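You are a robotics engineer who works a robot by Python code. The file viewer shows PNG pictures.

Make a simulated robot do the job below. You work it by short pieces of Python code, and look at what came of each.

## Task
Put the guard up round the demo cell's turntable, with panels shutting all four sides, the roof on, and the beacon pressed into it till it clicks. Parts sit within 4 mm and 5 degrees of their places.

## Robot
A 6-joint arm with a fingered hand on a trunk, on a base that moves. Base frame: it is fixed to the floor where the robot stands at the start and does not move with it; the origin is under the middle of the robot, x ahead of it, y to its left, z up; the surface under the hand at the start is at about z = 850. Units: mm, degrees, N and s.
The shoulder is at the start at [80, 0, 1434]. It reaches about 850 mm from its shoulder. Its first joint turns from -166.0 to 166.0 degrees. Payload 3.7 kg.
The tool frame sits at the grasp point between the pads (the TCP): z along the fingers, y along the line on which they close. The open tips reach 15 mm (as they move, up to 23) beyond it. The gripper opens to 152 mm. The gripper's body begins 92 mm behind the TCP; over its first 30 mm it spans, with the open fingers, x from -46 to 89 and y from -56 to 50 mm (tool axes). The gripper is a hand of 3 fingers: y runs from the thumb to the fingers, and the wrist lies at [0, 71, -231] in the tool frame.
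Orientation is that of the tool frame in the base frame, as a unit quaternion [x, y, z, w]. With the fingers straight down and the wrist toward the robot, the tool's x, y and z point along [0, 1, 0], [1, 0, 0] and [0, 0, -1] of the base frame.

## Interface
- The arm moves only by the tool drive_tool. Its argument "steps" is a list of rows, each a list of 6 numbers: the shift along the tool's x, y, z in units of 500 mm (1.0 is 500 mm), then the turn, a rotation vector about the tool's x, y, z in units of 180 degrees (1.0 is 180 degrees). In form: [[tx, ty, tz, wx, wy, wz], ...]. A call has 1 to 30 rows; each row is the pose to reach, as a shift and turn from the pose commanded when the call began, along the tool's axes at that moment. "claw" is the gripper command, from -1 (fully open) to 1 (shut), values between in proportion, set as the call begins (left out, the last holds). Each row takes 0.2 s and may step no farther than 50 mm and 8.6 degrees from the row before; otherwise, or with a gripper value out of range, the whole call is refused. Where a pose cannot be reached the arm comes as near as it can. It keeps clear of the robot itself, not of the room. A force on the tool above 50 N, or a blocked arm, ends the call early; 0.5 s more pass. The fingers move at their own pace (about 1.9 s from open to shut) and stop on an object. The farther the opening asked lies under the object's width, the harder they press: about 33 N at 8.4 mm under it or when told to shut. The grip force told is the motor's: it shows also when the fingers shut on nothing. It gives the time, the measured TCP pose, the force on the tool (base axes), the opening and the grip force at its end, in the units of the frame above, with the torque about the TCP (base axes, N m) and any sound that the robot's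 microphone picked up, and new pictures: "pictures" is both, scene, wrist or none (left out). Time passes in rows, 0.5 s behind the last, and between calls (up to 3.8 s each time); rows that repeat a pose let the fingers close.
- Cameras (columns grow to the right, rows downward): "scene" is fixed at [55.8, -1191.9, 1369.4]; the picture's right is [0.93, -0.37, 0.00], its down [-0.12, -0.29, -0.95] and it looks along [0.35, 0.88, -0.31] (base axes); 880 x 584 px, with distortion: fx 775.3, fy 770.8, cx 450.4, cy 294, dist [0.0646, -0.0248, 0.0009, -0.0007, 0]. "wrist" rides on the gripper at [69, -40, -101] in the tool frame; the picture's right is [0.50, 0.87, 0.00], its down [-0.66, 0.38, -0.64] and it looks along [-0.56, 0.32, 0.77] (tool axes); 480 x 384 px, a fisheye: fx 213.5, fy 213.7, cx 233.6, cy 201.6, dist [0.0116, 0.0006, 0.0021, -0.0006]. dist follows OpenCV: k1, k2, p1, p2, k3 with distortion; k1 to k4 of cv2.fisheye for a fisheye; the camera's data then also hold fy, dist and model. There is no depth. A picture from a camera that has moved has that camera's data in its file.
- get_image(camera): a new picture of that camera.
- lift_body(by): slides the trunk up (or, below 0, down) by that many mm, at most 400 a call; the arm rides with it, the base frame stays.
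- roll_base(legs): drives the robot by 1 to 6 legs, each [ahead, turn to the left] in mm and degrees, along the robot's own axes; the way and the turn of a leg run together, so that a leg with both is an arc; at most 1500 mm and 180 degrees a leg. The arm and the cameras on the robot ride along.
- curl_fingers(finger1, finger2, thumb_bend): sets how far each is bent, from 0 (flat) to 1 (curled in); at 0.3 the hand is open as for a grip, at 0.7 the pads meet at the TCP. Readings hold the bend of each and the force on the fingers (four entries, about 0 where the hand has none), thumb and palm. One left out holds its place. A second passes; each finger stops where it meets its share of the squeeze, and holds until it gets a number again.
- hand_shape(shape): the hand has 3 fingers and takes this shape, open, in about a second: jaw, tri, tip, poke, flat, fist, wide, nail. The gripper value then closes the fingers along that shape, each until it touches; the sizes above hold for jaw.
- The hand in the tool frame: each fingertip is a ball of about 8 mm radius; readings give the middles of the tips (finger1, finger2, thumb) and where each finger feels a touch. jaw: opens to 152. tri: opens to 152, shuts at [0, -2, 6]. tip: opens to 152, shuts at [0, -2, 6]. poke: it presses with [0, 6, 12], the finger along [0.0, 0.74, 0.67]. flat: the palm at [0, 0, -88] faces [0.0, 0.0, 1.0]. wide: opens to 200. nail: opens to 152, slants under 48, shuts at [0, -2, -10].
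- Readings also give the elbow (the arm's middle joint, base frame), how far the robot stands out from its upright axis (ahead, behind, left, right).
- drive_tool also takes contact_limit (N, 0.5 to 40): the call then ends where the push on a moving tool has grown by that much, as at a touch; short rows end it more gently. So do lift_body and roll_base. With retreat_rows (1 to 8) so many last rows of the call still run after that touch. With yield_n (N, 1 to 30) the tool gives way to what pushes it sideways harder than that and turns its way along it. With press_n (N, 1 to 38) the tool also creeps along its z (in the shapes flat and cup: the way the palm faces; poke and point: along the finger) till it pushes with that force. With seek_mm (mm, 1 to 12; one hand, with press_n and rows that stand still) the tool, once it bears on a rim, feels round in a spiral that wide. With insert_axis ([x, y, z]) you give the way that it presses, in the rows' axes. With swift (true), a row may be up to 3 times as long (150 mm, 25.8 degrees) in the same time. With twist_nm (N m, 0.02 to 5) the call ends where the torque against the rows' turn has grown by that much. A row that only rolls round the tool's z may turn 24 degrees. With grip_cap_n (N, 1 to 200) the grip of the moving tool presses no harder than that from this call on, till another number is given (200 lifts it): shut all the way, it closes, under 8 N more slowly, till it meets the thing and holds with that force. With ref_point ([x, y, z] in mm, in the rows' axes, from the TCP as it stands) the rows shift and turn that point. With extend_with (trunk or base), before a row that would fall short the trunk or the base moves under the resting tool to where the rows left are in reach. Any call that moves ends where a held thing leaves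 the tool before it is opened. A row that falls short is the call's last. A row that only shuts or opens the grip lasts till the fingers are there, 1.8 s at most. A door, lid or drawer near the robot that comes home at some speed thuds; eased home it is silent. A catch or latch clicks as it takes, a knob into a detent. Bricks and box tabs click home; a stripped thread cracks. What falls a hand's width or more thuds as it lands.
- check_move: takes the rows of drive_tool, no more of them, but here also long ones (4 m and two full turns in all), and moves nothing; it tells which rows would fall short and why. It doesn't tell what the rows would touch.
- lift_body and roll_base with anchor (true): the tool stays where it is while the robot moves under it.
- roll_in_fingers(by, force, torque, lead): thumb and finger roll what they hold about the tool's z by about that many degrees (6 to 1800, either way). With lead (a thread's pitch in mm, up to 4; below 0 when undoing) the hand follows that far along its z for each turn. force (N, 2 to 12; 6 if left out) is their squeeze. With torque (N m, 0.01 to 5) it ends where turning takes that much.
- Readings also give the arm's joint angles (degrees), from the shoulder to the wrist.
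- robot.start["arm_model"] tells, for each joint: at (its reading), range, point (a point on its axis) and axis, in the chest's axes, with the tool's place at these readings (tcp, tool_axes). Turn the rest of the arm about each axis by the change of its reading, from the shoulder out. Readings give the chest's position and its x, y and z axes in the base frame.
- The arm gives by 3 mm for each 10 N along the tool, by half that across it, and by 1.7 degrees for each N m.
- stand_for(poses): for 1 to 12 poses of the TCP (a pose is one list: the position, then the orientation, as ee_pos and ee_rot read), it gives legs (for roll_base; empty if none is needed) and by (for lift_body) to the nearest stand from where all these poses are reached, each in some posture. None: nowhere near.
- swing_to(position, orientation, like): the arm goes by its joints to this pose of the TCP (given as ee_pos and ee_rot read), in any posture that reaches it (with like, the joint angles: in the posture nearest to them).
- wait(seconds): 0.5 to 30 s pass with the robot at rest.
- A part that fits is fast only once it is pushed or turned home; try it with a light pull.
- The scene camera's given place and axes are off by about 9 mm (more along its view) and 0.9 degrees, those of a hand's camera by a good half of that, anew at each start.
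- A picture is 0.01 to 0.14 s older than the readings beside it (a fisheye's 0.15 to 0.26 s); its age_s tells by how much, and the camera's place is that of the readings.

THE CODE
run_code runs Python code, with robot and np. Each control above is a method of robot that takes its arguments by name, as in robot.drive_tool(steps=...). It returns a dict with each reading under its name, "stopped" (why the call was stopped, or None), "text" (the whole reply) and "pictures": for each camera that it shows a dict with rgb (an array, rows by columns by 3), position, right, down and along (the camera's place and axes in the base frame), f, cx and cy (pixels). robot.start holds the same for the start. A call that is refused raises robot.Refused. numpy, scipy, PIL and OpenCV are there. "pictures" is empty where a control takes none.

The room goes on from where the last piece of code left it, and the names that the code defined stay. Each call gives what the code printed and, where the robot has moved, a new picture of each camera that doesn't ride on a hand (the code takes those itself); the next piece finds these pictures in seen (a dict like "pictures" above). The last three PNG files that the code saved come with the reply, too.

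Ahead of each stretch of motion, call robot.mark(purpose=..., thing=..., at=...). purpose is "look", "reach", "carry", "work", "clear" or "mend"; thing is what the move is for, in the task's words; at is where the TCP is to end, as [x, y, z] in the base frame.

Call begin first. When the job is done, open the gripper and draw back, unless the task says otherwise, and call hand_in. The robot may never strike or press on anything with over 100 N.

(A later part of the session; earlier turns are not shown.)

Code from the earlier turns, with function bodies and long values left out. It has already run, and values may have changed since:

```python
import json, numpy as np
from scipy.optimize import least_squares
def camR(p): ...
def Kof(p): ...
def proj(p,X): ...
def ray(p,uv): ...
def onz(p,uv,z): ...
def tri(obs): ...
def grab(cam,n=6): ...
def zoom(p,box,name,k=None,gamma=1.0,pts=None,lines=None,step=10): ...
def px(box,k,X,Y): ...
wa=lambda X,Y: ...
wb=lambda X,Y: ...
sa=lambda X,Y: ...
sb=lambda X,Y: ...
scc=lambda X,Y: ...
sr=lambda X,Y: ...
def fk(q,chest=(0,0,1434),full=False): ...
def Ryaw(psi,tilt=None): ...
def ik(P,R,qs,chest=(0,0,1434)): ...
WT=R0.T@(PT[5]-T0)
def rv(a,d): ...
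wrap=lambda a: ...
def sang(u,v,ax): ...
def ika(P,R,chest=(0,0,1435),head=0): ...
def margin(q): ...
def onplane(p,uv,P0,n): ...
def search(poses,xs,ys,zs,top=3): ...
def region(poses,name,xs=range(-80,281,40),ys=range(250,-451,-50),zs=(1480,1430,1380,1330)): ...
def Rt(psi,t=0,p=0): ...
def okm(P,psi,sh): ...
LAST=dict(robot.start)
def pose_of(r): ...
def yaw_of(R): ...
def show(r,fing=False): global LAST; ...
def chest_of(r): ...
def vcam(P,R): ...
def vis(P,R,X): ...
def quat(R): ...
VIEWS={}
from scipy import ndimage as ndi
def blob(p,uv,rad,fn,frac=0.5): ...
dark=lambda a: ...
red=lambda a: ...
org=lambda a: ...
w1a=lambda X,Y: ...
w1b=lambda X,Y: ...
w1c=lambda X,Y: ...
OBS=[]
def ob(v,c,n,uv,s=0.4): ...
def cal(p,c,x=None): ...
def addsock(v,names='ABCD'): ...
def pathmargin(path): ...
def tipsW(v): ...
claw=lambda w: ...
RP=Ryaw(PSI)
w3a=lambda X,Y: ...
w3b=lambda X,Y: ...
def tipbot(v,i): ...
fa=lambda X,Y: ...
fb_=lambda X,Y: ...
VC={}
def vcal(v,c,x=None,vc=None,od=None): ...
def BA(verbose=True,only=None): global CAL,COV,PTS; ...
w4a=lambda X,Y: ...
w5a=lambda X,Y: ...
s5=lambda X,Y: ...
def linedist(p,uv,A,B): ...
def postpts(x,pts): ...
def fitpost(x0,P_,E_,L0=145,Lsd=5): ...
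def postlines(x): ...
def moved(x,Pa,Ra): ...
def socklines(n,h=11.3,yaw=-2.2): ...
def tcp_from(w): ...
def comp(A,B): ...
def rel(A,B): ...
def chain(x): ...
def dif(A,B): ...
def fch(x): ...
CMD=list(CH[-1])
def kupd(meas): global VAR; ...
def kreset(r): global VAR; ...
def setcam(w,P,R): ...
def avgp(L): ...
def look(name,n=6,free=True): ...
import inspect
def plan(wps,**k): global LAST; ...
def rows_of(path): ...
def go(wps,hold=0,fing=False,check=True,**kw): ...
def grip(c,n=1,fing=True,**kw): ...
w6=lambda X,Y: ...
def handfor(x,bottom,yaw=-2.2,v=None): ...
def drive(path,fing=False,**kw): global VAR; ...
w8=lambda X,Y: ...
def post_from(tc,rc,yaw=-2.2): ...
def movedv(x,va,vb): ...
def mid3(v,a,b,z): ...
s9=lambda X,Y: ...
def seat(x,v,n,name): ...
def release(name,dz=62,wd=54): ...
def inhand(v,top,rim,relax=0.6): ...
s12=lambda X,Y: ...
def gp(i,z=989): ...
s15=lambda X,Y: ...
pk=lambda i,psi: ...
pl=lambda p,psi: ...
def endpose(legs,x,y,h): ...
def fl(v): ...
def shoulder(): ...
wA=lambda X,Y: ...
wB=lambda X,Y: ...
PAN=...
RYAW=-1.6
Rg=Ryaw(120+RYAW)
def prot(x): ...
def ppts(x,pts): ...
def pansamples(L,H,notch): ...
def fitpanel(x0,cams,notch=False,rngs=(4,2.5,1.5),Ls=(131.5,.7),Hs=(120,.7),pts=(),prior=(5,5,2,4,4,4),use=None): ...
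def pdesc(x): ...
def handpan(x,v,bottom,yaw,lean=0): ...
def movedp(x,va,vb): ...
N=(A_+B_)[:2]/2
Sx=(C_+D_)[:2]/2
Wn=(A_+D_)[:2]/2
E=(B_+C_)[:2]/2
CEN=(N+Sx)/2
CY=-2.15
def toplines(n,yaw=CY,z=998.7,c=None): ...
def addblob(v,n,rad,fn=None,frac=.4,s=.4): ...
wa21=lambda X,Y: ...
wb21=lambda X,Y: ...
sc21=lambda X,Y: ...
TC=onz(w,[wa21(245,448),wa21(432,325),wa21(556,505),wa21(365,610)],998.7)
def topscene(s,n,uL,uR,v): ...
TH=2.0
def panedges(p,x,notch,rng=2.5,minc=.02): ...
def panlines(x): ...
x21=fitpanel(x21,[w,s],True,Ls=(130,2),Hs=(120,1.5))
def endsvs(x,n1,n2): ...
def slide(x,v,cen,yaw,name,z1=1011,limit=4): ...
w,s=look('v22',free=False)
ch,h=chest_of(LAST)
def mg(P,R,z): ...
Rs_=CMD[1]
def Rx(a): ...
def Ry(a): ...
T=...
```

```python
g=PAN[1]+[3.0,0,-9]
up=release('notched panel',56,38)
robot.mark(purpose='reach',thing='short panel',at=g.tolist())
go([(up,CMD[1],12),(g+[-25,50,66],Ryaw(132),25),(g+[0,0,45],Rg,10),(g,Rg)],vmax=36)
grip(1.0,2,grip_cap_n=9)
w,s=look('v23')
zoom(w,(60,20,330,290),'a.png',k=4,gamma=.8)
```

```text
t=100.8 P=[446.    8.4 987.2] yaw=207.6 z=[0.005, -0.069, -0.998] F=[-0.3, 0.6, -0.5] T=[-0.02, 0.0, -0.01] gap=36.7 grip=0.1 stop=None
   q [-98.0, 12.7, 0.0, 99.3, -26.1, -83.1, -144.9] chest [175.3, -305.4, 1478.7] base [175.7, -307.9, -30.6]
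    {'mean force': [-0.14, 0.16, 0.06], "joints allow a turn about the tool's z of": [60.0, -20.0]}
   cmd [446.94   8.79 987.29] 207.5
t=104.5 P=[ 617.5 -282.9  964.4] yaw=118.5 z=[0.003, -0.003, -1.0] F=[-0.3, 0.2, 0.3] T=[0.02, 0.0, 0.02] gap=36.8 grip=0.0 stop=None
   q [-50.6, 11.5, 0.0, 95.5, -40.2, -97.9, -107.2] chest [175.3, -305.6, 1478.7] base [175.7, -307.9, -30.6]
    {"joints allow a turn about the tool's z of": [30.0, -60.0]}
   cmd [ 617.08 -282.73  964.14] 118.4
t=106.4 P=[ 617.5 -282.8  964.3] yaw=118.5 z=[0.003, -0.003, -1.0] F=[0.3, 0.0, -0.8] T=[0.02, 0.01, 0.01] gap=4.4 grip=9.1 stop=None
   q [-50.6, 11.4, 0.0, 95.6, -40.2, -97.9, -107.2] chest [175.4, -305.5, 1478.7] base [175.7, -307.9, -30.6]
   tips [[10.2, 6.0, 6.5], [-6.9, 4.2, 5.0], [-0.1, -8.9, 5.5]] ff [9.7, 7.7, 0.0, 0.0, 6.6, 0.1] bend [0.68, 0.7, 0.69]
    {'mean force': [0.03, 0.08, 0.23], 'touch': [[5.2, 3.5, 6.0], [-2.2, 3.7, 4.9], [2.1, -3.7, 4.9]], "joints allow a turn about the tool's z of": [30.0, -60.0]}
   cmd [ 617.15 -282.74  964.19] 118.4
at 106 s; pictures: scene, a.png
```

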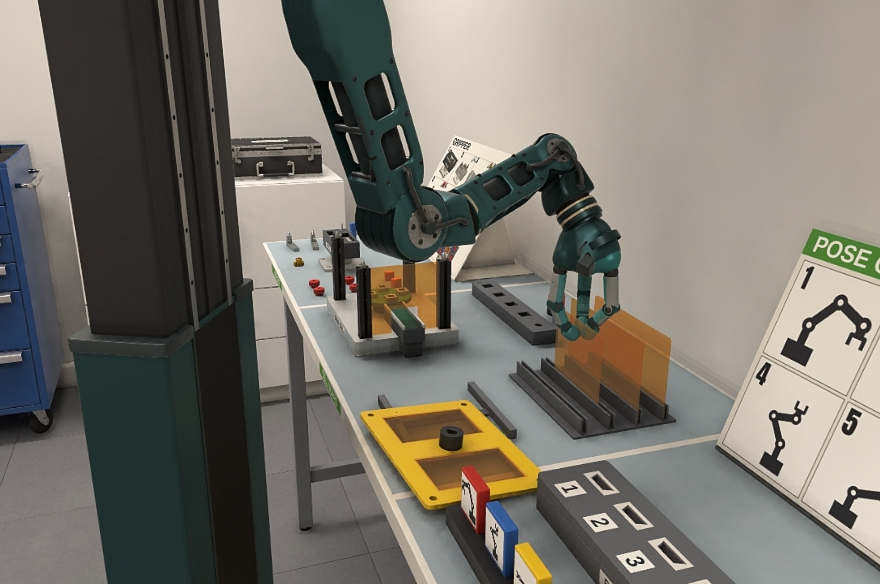

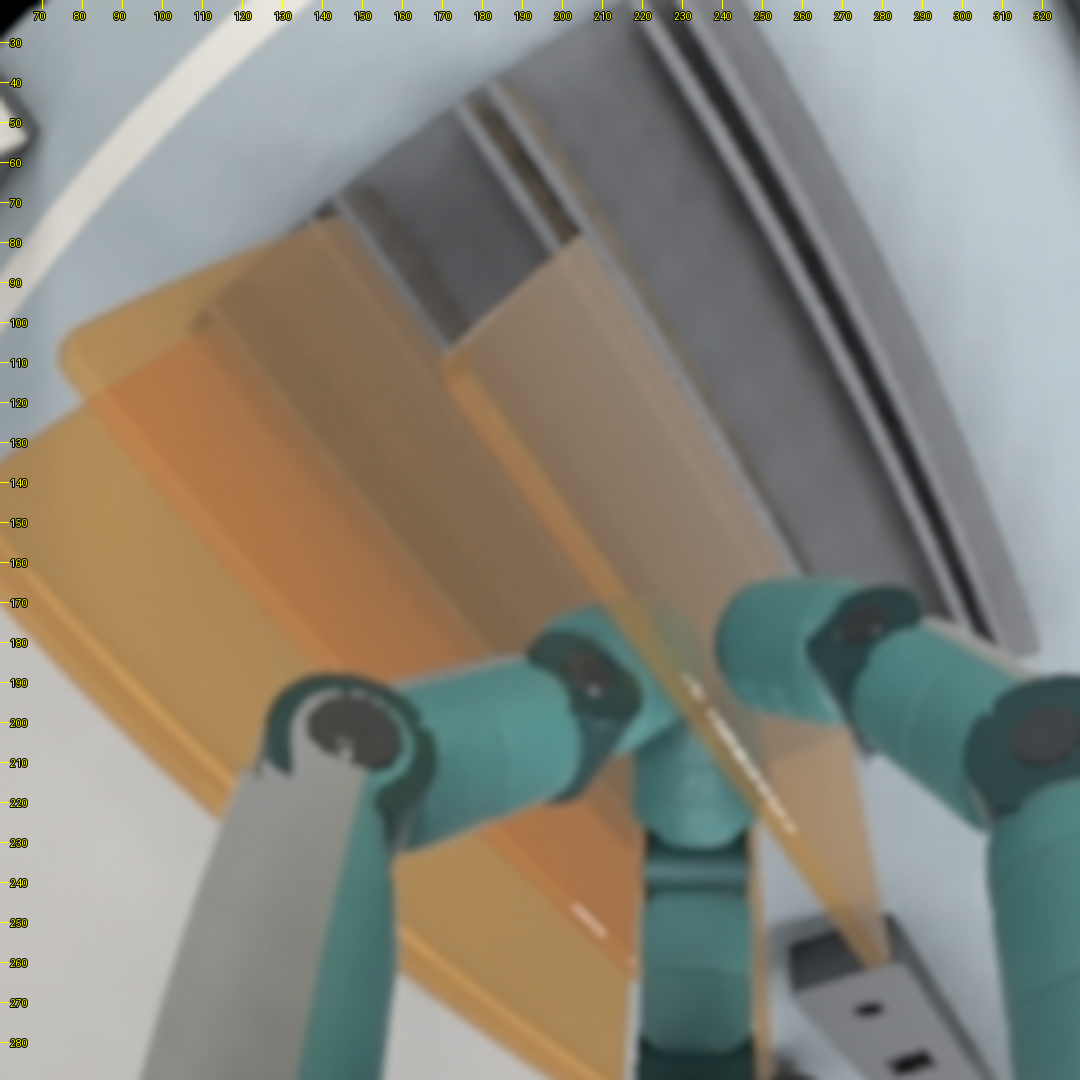

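```python
x23=movedp(x21,'v21','v23');Ph,Rh=handpan(x23,'v23',[*N,1016],90+CY);G0=CMD[0].copy();print(Ph)
wps=[(G0+[0,0,52],CMD[1],18),((608,-255,1066),Ryaw(130),15),((585,-190,1112),Ryaw(160),30),((515,-40,1138),Ryaw(196),40),(Ph+[2,-40,6],Rh,20),(Ph,Rh)]
robot.mark(purpose='carry',thing='short panel',at=[*N,987])
go(wps,vmax=34,wmax=7,fing=True)
w,s=look('v24');x24=movedp(x23,'v23','v24')
zoom(w,(100,30,340,290),'a.png',k=4,gamma=.7,lines=panlines(x24)+toplines('B')+toplines('A'))
zoom(w,(175,48,230,103),'c.png',k=18,gamma=.6,step=5)
zoom(s,(320,140,460,280),'b.png',k=8,gamma=.7,lines=panlines(x24)+toplines('B')+toplines('A'))
```

```text
[ 453.69  220.   1126.2 ]
t=111.4 P=[ 452.9  219.7 1127. ] yaw=207.4 z=[-0.0, -0.065, -0.998] F=[-0.3, 0.4, -0.5] T=[0.0, 0.01, -0.01] gap=4.1 grip=9.1 stop=None
   q [-105.4, 57.2, 0.0, 48.2, -29.6, -80.7, -135.2] chest [175.4, -305.4, 1478.7] base [175.7, -307.9, -30.6]
   tips [[10.2, 6.0, 6.5], [-5.8, 3.7, 5.7], [-0.1, -8.9, 5.5]] ff [9.0, 8.0, 0.0, 0.0, 7.5, 0.0] bend [0.68, 0.71, 0.69]
    {'touch': [[4.5, 3.0, 5.7], [-2.4, 2.9, 5.1], [1.7, -2.9, 5.3]], "joints allow a turn about the tool's z of": [20.0, -30.0]}
   cmd [ 453.58  219.96 1126.36] 207.4
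at 111 s; pictures: scene, a.png, c.png, b.png
```

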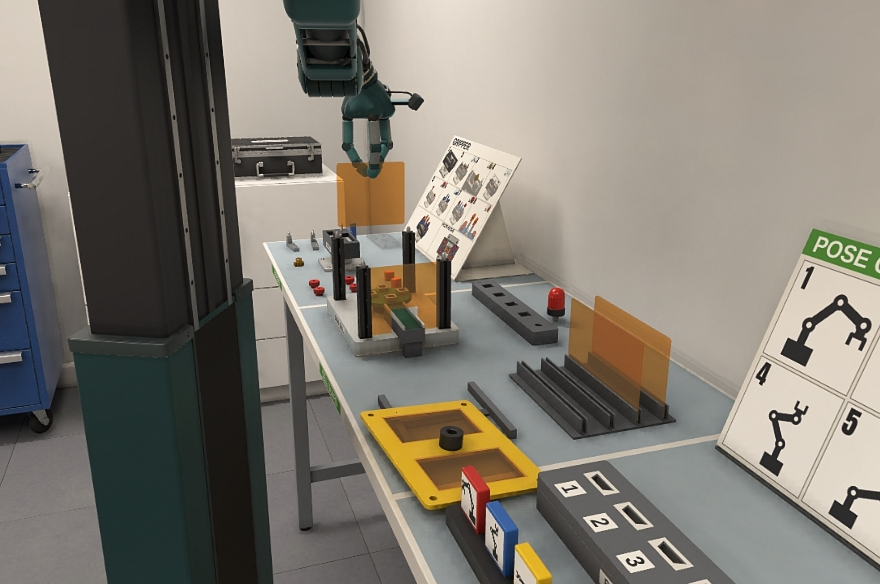

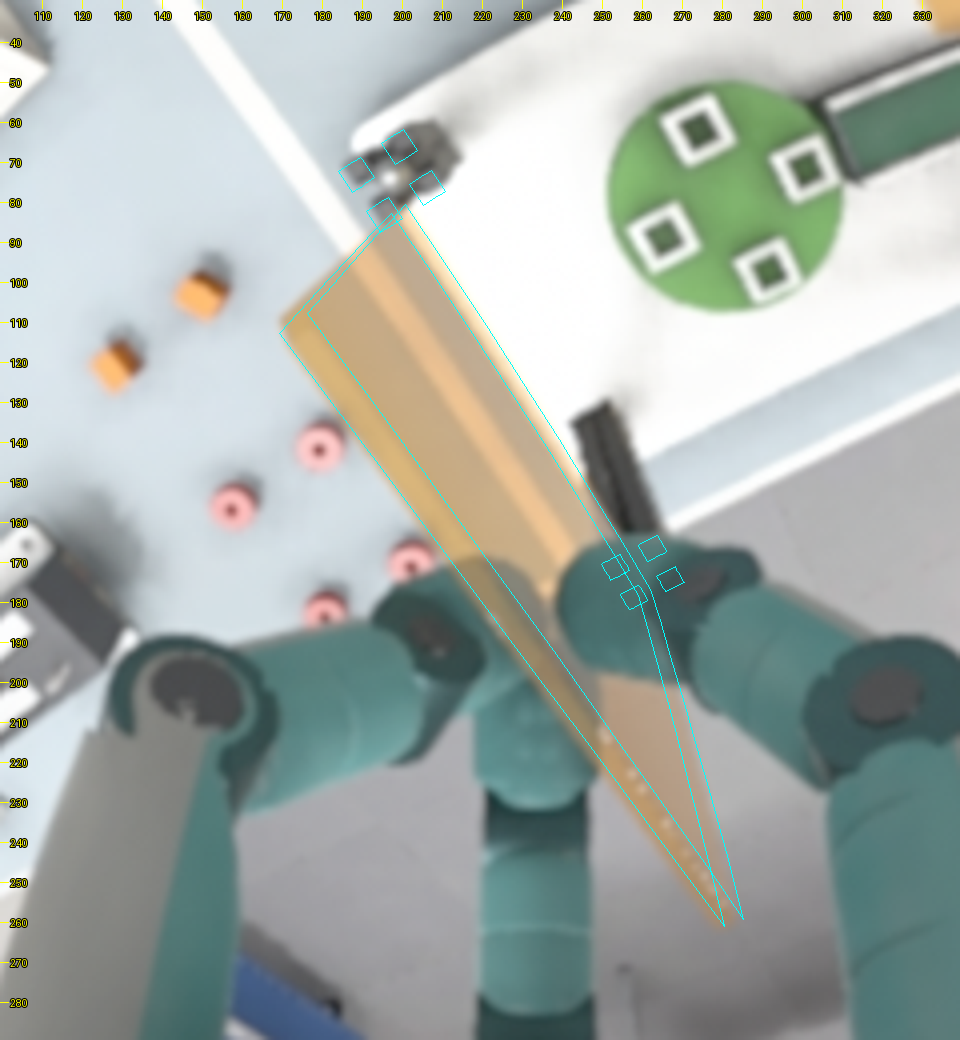

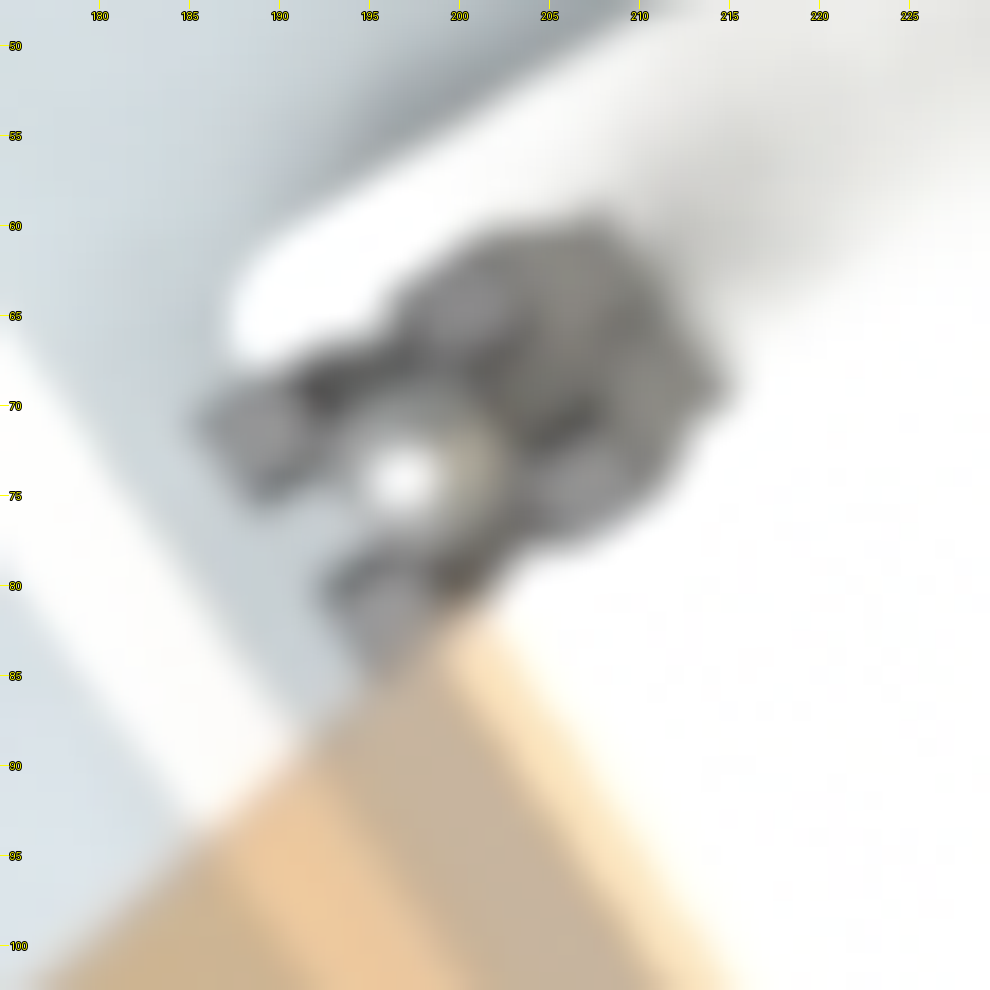

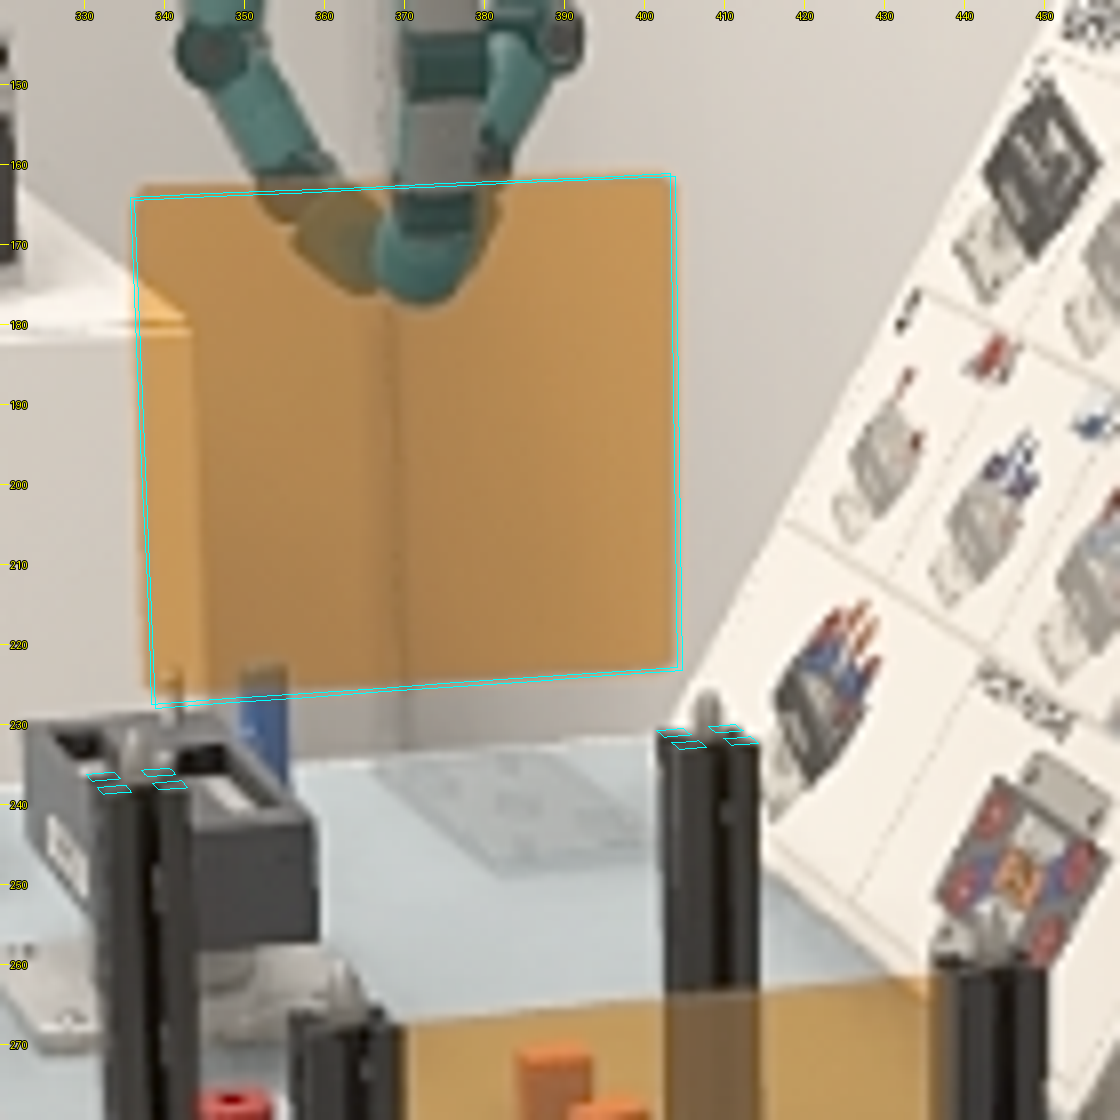

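```python
def viewfit(v,obs):
    V=VIEWS[v]
    def f(d):
        c=vcal(v,'w',vc=d);return np.r_[np.concatenate([(proj(c,X)[0]-uv)/sg for X,uv,sg in obs]),d/[.6,.6,.6,.15,.15,.15]]
    s=least_squares(f,np.zeros(6),loss='soft_l1');VC[v]=s.x;print(v,'view corr',s.x,'res',s.fun[:-6].round(1));return vcal(v,'w')
def blobs(v,names,rad,fn=None,frac=.4,sg=.4):
    w=vcal(v,'w');return [(PTS[n],blob(w,proj(w,PTS[n])[0],rad,fn or dark,frac),sg) for n in names]
o=blobs('v24',['nN','nE','nS','nW'],5)+blobs('v24',['r2'],9,red,.5,.6)
w=viewfit('v24',o);s=vcal('v24','s')
TB=onz(w,[wa21(268,428),wa21(465,307),wa21(583,487),wa21(390,607)],998.7).mean(0)-PTS['B'];print('B top',TB)
s24=lambda X,Y:px((320,140),8,X,Y)
print('A top',topscene(s,'A',s24(90,820)[0],s24(192,820)[0],242),'B top',topscene(s,'B',s24(657,770)[0],s24(760,770)[0],236))
x24=fitpanel(x24,[w,s],False,Ls=(129,1),Hs=(120,1));print(pdesc(x24));endsvs(x24,'B','A')
zoom(w,(150,40,320,290),'a.png',k=5,gamma=.7,lines=panlines(x24)+toplines('B'))
```

```text
v24 view corr [-0.39  0.6   0.05  0.14  0.11 -0.  ] res [ 0.1  0.1 -0.9 -0.4  0.2  0.5 -0.   0.5  0.3  0.5]
B top [  0.54  -0.83 123.35]
A top [ 0.56 -0.19  0.  ] B top [ 0.09 -0.03  0.  ]
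n [{'T': 14, 'B': 15, 'P': 9, 'M': 14}, {'T': 16, 'B': 20, 'P': 14, 'M': 14}] med res 0.14
x [ 452.27  215.81 1137.48    0.96    0.69   87.44  129.    120.07] sd [0.2  0.13 0.26 0.15 0.15 0.11 0.26 0.34]
yaw 87.44 up [ 0.02 -0.    1.  ] bottom ends [[514.5, 213.3, 1016.2], [385.6, 219.1, 1018.6]]
across [np.float64(0.92), np.float64(1.86)] end gaps to post axes 8.02 3.41 z [1016.2 1018.6]
at 111 s; pictures: a.png
```

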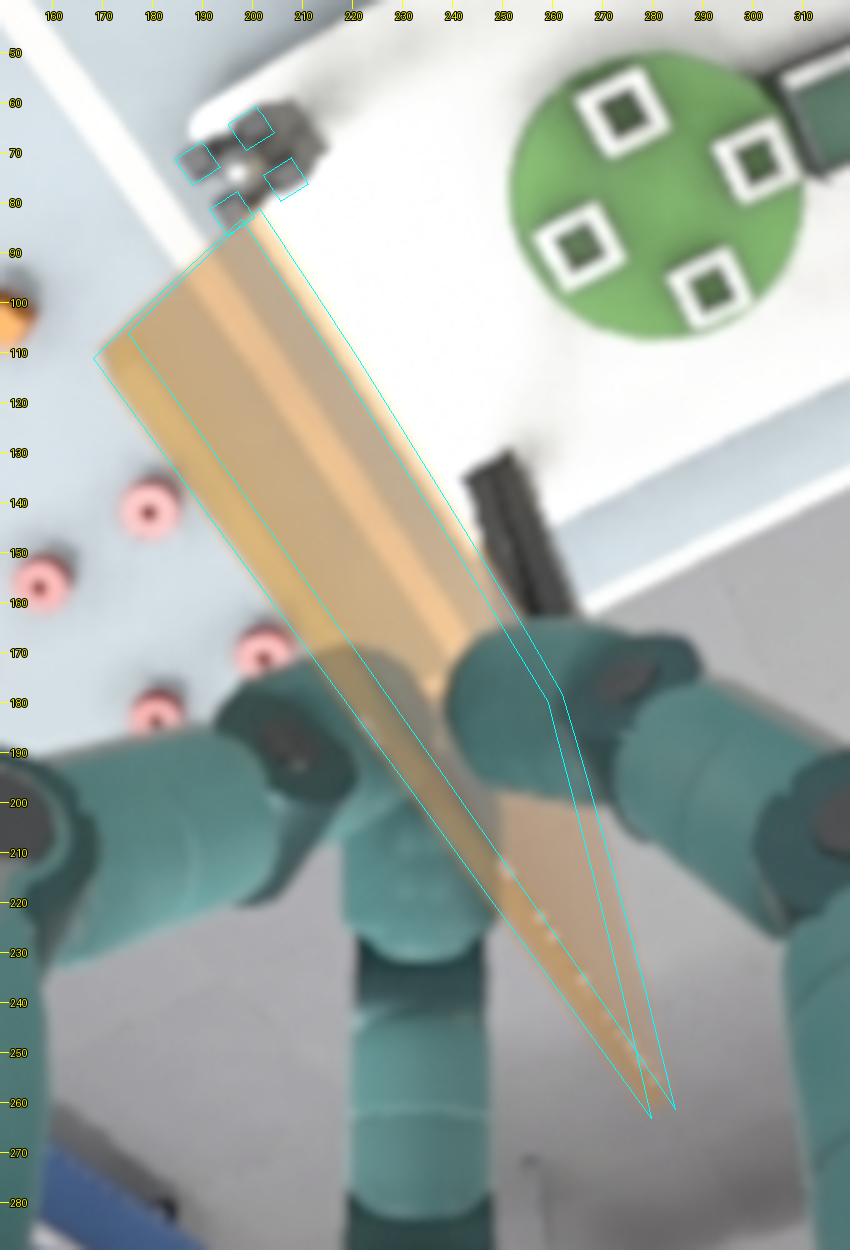

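```python
Pa,Ra=handpan(x24,'v24',[*(N+[.4,-.5]),1012],90+CY);Pm=Pa-[0,0,60]
robot.mark(purpose='carry',thing='short panel',at=(Pa-[0,0,136.5]).tolist())
path=[(Pa,Ra)]+[(Pa-[0,0,5*k],Ra) for k in range(1,13)];print(pathmargin(path)[-1],mg(Pm,Ra,1478.7))
r=drive(path,True,contact_limit=4)
if not r['stopped']:
    z0=r['chest position'][2]
    r=show(robot.lift_body(by=-80,contact_limit=4),True);CMD[0]=CMD[0]+[0,0,r['chest position'][2]-z0]
print('lower edge z',1012-(Pa[2]-r['ee_pos'][2]),CMD[0])
w,s=look('v25',free=False)
zoom(w,(100,20,380,330),'a.png',k=4,gamma=.7)
```

```text
34.0 34/596
t=114.4 P=[ 453.1  217.2 1061. ] yaw=207.9 z=[0.016, -0.07, -0.997] F=[1.4, -0.6, -0.6] T=[0.04, -0.01, 0.02] gap=4.1 grip=9.1 stop=None
   q [-105.6, 55.8, 0.0, 36.7, -32.2, -69.5, -128.8] chest [175.4, -305.1, 1478.7] base [175.7, -307.9, -30.6]
   tips [[10.2, 6.0, 6.5], [-5.8, 3.7, 5.7], [0.7, -7.1, 4.9]] ff [8.9, 8.3, 0.0, 0.1, 7.7, 0.0] bend [0.68, 0.71, 0.69]
    {'touch': [[5.2, 2.5, 5.6], [-2.2, 2.6, 5.0], [1.6, -2.7, 5.0]], "joints allow a turn about the tool's z of": [10.0, -30.0]}
   cmd [ 454.    218.22 1061.02] 207.8
t=119.8 P=[454.  217.9 986.9] yaw=207.8 z=[0.016, -0.07, -0.997] F=[-0.5, -0.3, 0.7] T=[0.0, 0.0, 0.02] gap=4.2 grip=9.1 stop=the force on the tool changed by as much as was asked; the commanded pose is now the measured one
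   q [-105.7, 56.1, 0.0, 36.5, -32.2, -69.6, -128.8] chest [174.1, -304.4, 1402.4] base [175.7, -307.9, -30.6]
   tips [[10.2, 6.0, 6.5], [-5.8, 3.7, 5.7], [0.7, -7.1, 4.9]] ff [9.4, 9.4, 0.0, 0.0, 8.5, 0.0] bend [0.68, 0.71, 0.69]
    {'touch': [[4.8, 2.3, 6.4], [-2.4, 3.0, 6.0], [0.5, -2.8, 5.1]]}
lower edge z 877.8775422724606 [454.   218.22 984.72]
at 120 s; pictures: scene, a.png
```

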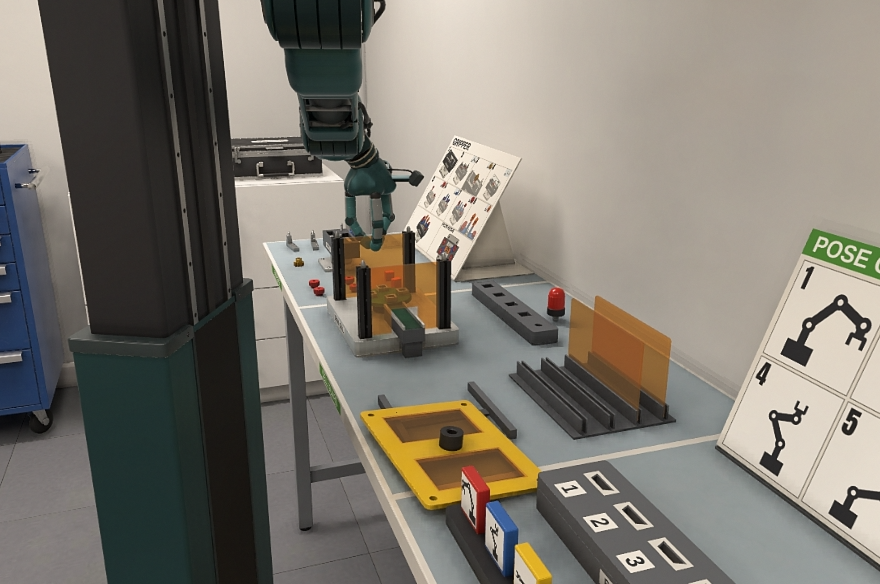

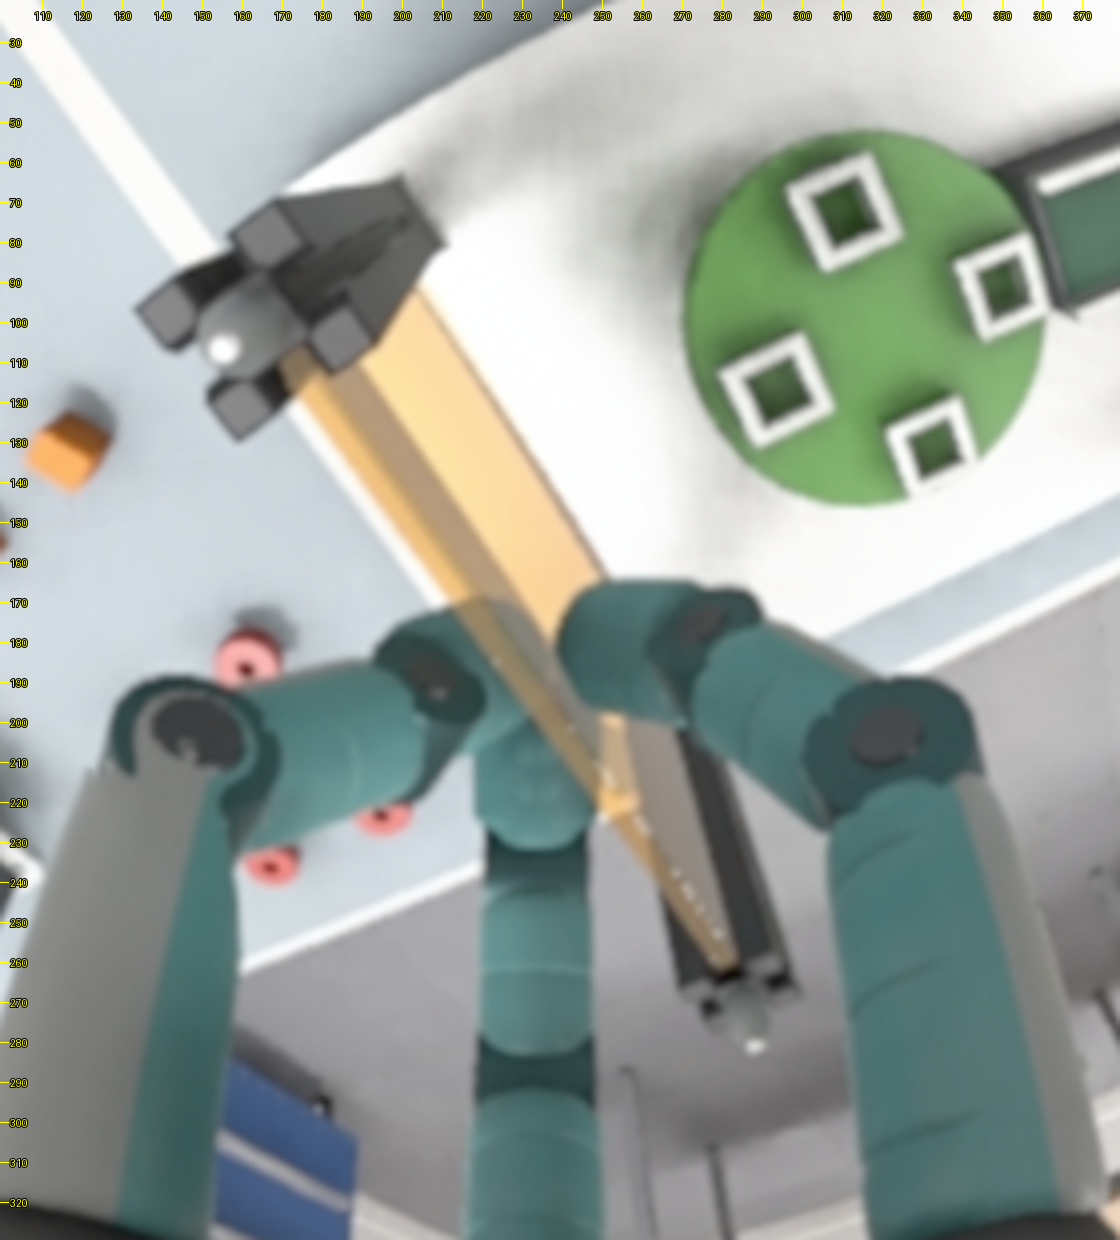

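```python
CMD[0]=np.r_[CMD[0][:2],986.3];VAR=np.array([.7**2]*3+[.1**2]*3)
robot.mark(purpose='clear',thing='short panel',at=(CMD[0]+[0,0,76]).tolist())
grip(claw(38),1,fing=False)
z0=LAST['chest position'][2];up_=LAST['trunk travel left (down, up)'][1]
r=show(robot.lift_body(by=up_));print(up_,r['trunk travel left (down, up)']);CMD[0]=CMD[0]+[0,0,up_];VAR[2]=1;kupd(pose_of(r))
RL=Ryaw(180+RYAW)
ch,h=chest_of(LAST)
for t in(-4,0,4):
    print(t,[mg(P,Ry(-fw)@Rx(-t)@R,1480) for P,R,fw in((PAN[2]+[-3,0,-9],RL,0),(PAN[2]+[-3,0,110],RL,0),((*Wn,1126),RP,0),((*Wn,1126),RP,3.5))])
g=PAN[2]+[-3.0,0,-9]
robot.mark(purpose='reach',thing='long panel',at=g.tolist())
go([(g+[-30,90,80],Ryaw(184),30),(g+[0,0,48],RL,12),(g,RL)],vmax=40)
grip(1.0,2,grip_cap_n=10)
w,s=look('v26')
zoom(w,(0,0,480,384),'a.png',k=3,gamma=.8,step=20)
```

```text
t=120.8 P=[454.  217.4 986.4] yaw=207.8 z=[0.016, -0.07, -0.997] F=[0.0, 0.5, 0.3] T=[-0.02, 0.01, -0.01] gap=39.2 grip=0.0 stop=None
   q [-105.7, 56.1, 0.0, 36.5, -32.2, -69.5, -128.8] chest [174.1, -304.8, 1402.4] base [175.7, -307.9, -30.6]
    {'mean force': [0.15, 0.13, 0.5], "joints allow a turn about the tool's z of": [10.0, -30.0]}
   cmd [454.   217.86 986.34] 207.8
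t=122.3 P=[ 453.2  218.5 1061.9] yaw=207.8 z=[0.016, -0.07, -0.997] F=[0.7, 0.4, 0.8] T=[0.02, 0.0, 0.02] gap=39.2 grip=0.1 stop=None
   q [-105.7, 56.1, 0.0, 36.3, -32.3, -69.4, -128.7] chest [175.6, -306.1, 1479.6] base [175.7, -307.9, -30.6]
77.0 [-840.0, 0.0]
-4 ['3/446', '2/380', '2/466', '4/466']
0 ['4/447', '1/383', '1/482', '2/481']
4 ['6/450', '0/386', '0/497', '1/497']
t=126.1 P=[ 653.4 -283.4  963.9] yaw=178.4 z=[-0.001, 0.001, -1.0] F=[-0.1, -0.5, 0.6] T=[0.01, -0.01, 0.01] gap=39.0 grip=0.1 stop=None
   q [-41.0, 8.7, 0.0, 99.2, -8.3, -68.9, -167.5] chest [175.2, -306.0, 1479.5] base [175.7, -307.9, -30.6]
    {"joints allow a turn about the tool's z of": [100.0, 0.0]}
   cmd [ 653.7  -284.75  963.96] 178.4
t=128.2 P=[ 653.8 -283.3  963.9] yaw=178.4 z=[-0.001, 0.001, -1.0] F=[0.1, 0.1, -0.4] T=[0.03, -0.01, -0.03] gap=3.9 grip=10.4 stop=None
   q [-41.0, 8.6, 0.0, 99.3, -8.3, -68.8, -167.4] chest [175.8, -306.2, 1479.5] base [175.7, -307.9, -30.6]
   tips [[7.8, 4.6, 6.1], [-6.9, 3.8, 4.7], [-0.2, -12.1, 5.9]] ff [8.0, 7.1, 0.1, 0.1, 9.1, 0.0] bend [0.7, 0.7, 0.68]
    {'mean force': [-0.12, -0.19, 0.18], 'touch': [[4.1, 0.1, 5.5], [-4.3, 0.2, 6.3], [0.3, -5.8, 5.7]], "joints allow a turn about the tool's z of": [100.0, 0.0]}
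   cmd [ 653.72 -284.45  963.94] 178.4
at 128 s; pictures: scene, a.png
```

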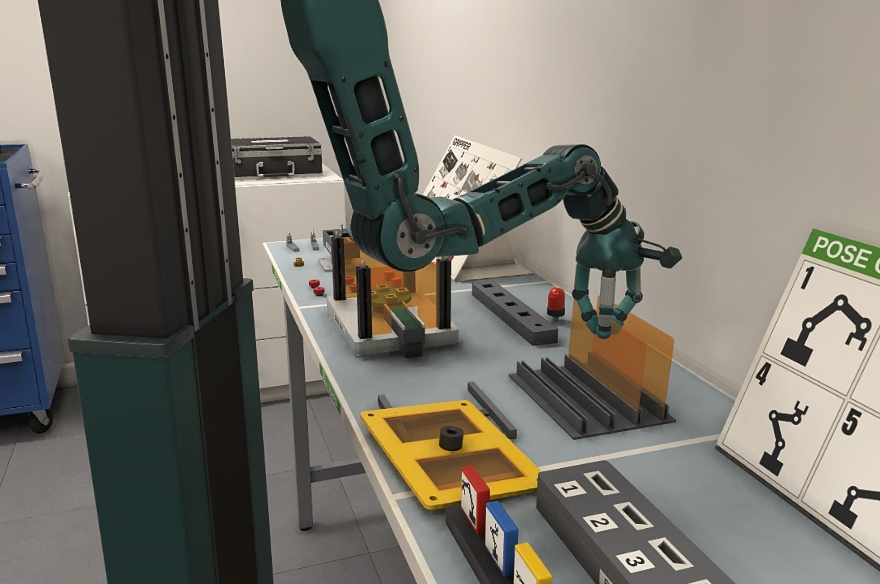

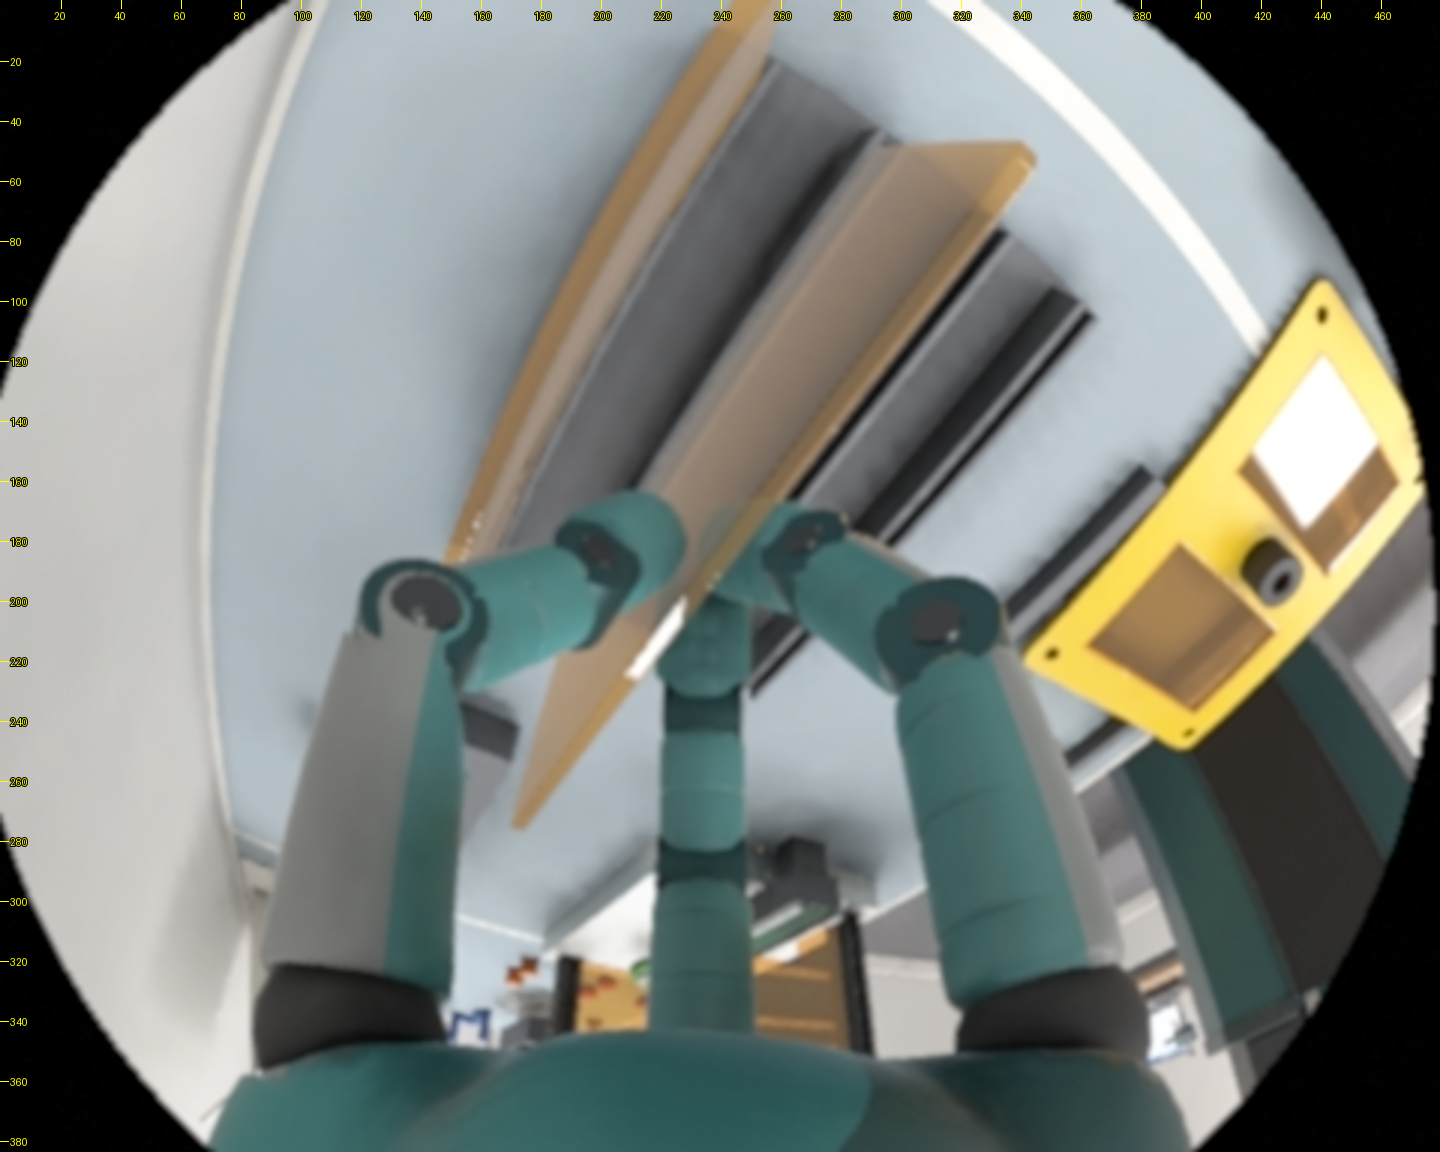

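```python
f3=lambda X,Y:px((0,0),3,X,Y)
T=onz(w,[f3(1032,146),f3(518,832)],973);print(T,T.mean(0),np.linalg.norm(T[0]-T[1]))
ob('v26','w','rNE',f3(1052,653),.5);ob('v26','w','rNW',f3(1188,733),.6);ob('v26','w','boss',f3(1281,582),.5);ob('v26','w','rSE',f3(1322,315),.5);ob('v26','w','wNE',f3(1084,647),.7);ob('v26','w','wSE',f3(1180,540),.7);ob('v26','w','wSW',f3(1281,632),.7)
x26=np.r_[T.mean(0),0,3,RYAW,199,120]
Ph,Rh=handpan(x26,'v26',[*Wn,1016],CY);G0=CMD[0].copy();print(Ph,Rh[:,2])
wps=[(G0+[0,0,54],CMD[1],18),((635,-215,1080),RL,30),((575,-10,1134),Ryaw(182),50),((470,105,1135),Ry(-3)@Ryaw(182),30),(Ph+[22,0,6],Rh,10),(Ph,Rh)]
path=plan(wps,vmax=32,wmax=7);print([float(m) for m in pathmargin(path)]);print(robot.check_move(steps=rows_of(path))['text'])
```

```text
[[ 656.15 -383.96  973.  ]
 [ 662.44 -185.12  973.  ]] [ 659.3  -284.54  973.  ] 198.93834614052312
[ 373.44  112.35 1126.49] [ 0.05 -0.   -1.  ]
[4.0, 3.0, 5.0, 8.0, 10.0, 12.0, 15.0, 15.0, 14.0, 13.0, 12.0, 11.0, 11.0, 11.0, 10.0, 10.0, 10.0, 7.0, 4.0, 2.0, 2.0]
every row is in reach
fingertips at the last pose, as now bent (base frame): [[369.0, 106.0, 1121.0], [370.0, 119.0, 1122.0], [385.0, 111.0, 1122.0]]
at 128 s; pictures: scene
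```

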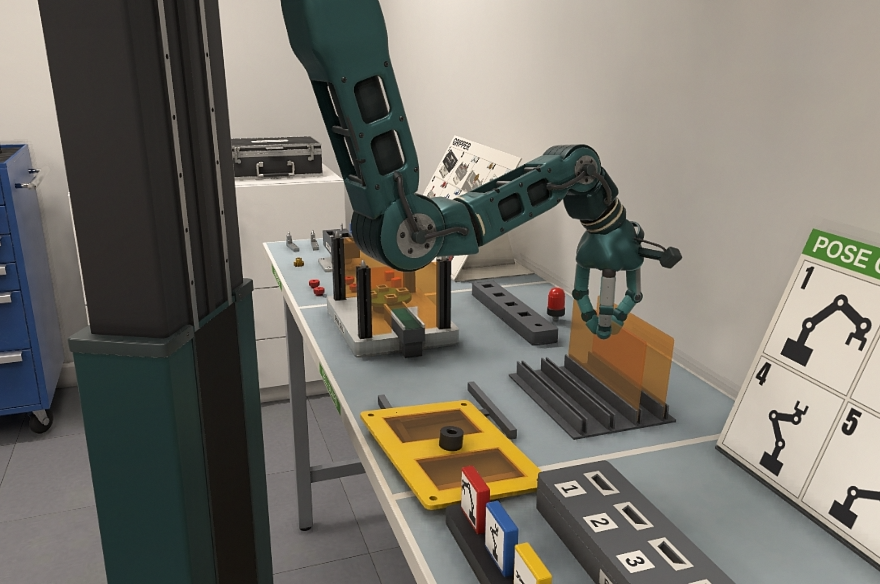

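```python
robot.mark(purpose='carry',thing='long panel',at=[*Wn,987])
go(wps,vmax=32,wmax=7,fing=True)
w,s=look('v27');x27=movedp(x26,'v26','v27')
zoom(w,(130,10,410,310),'a.png',k=4,gamma=.7,lines=panlines(x27)+toplines('D')+toplines('A'))
zoom(s,(300,130,420,290),'b.png',k=8,gamma=.7,lines=panlines(x27)+toplines('D')+toplines('A'))
zoom(s,(570,280,700,430),'c.png',k=8,gamma=.8)
```

```text
t=132.9 P=[ 374.   112.5 1128.6] yaw=177.7 z=[0.052, 0.0, -0.999] F=[0.1, -0.3, -1.4] T=[0.0, 0.01, 0.01] gap=3.5 grip=10.1 stop=None
   q [-114.5, 36.7, 0.0, 90.0, -48.1, -113.5, -118.9] chest [175.5, -305.9, 1479.5] base [175.7, -307.9, -30.6]
   tips [[5.9, 4.2, 5.0], [-6.0, 3.9, 5.2], [-0.2, -12.1, 5.9]] ff [9.7, 9.9, 0.0, 0.0, 9.9, 0.1] bend [0.71, 0.71, 0.68]
    {'touch': [[2.7, -0.2, 5.8], [-3.4, -0.2, 6.1], [0.1, -6.6, 6.5]], "joints allow a turn about the tool's z of": [0.0, -60.0]}
   cmd [ 373.53  112.38 1126.91] 177.8
at 133 s; pictures: scene, a.png, b.png, c.png
```

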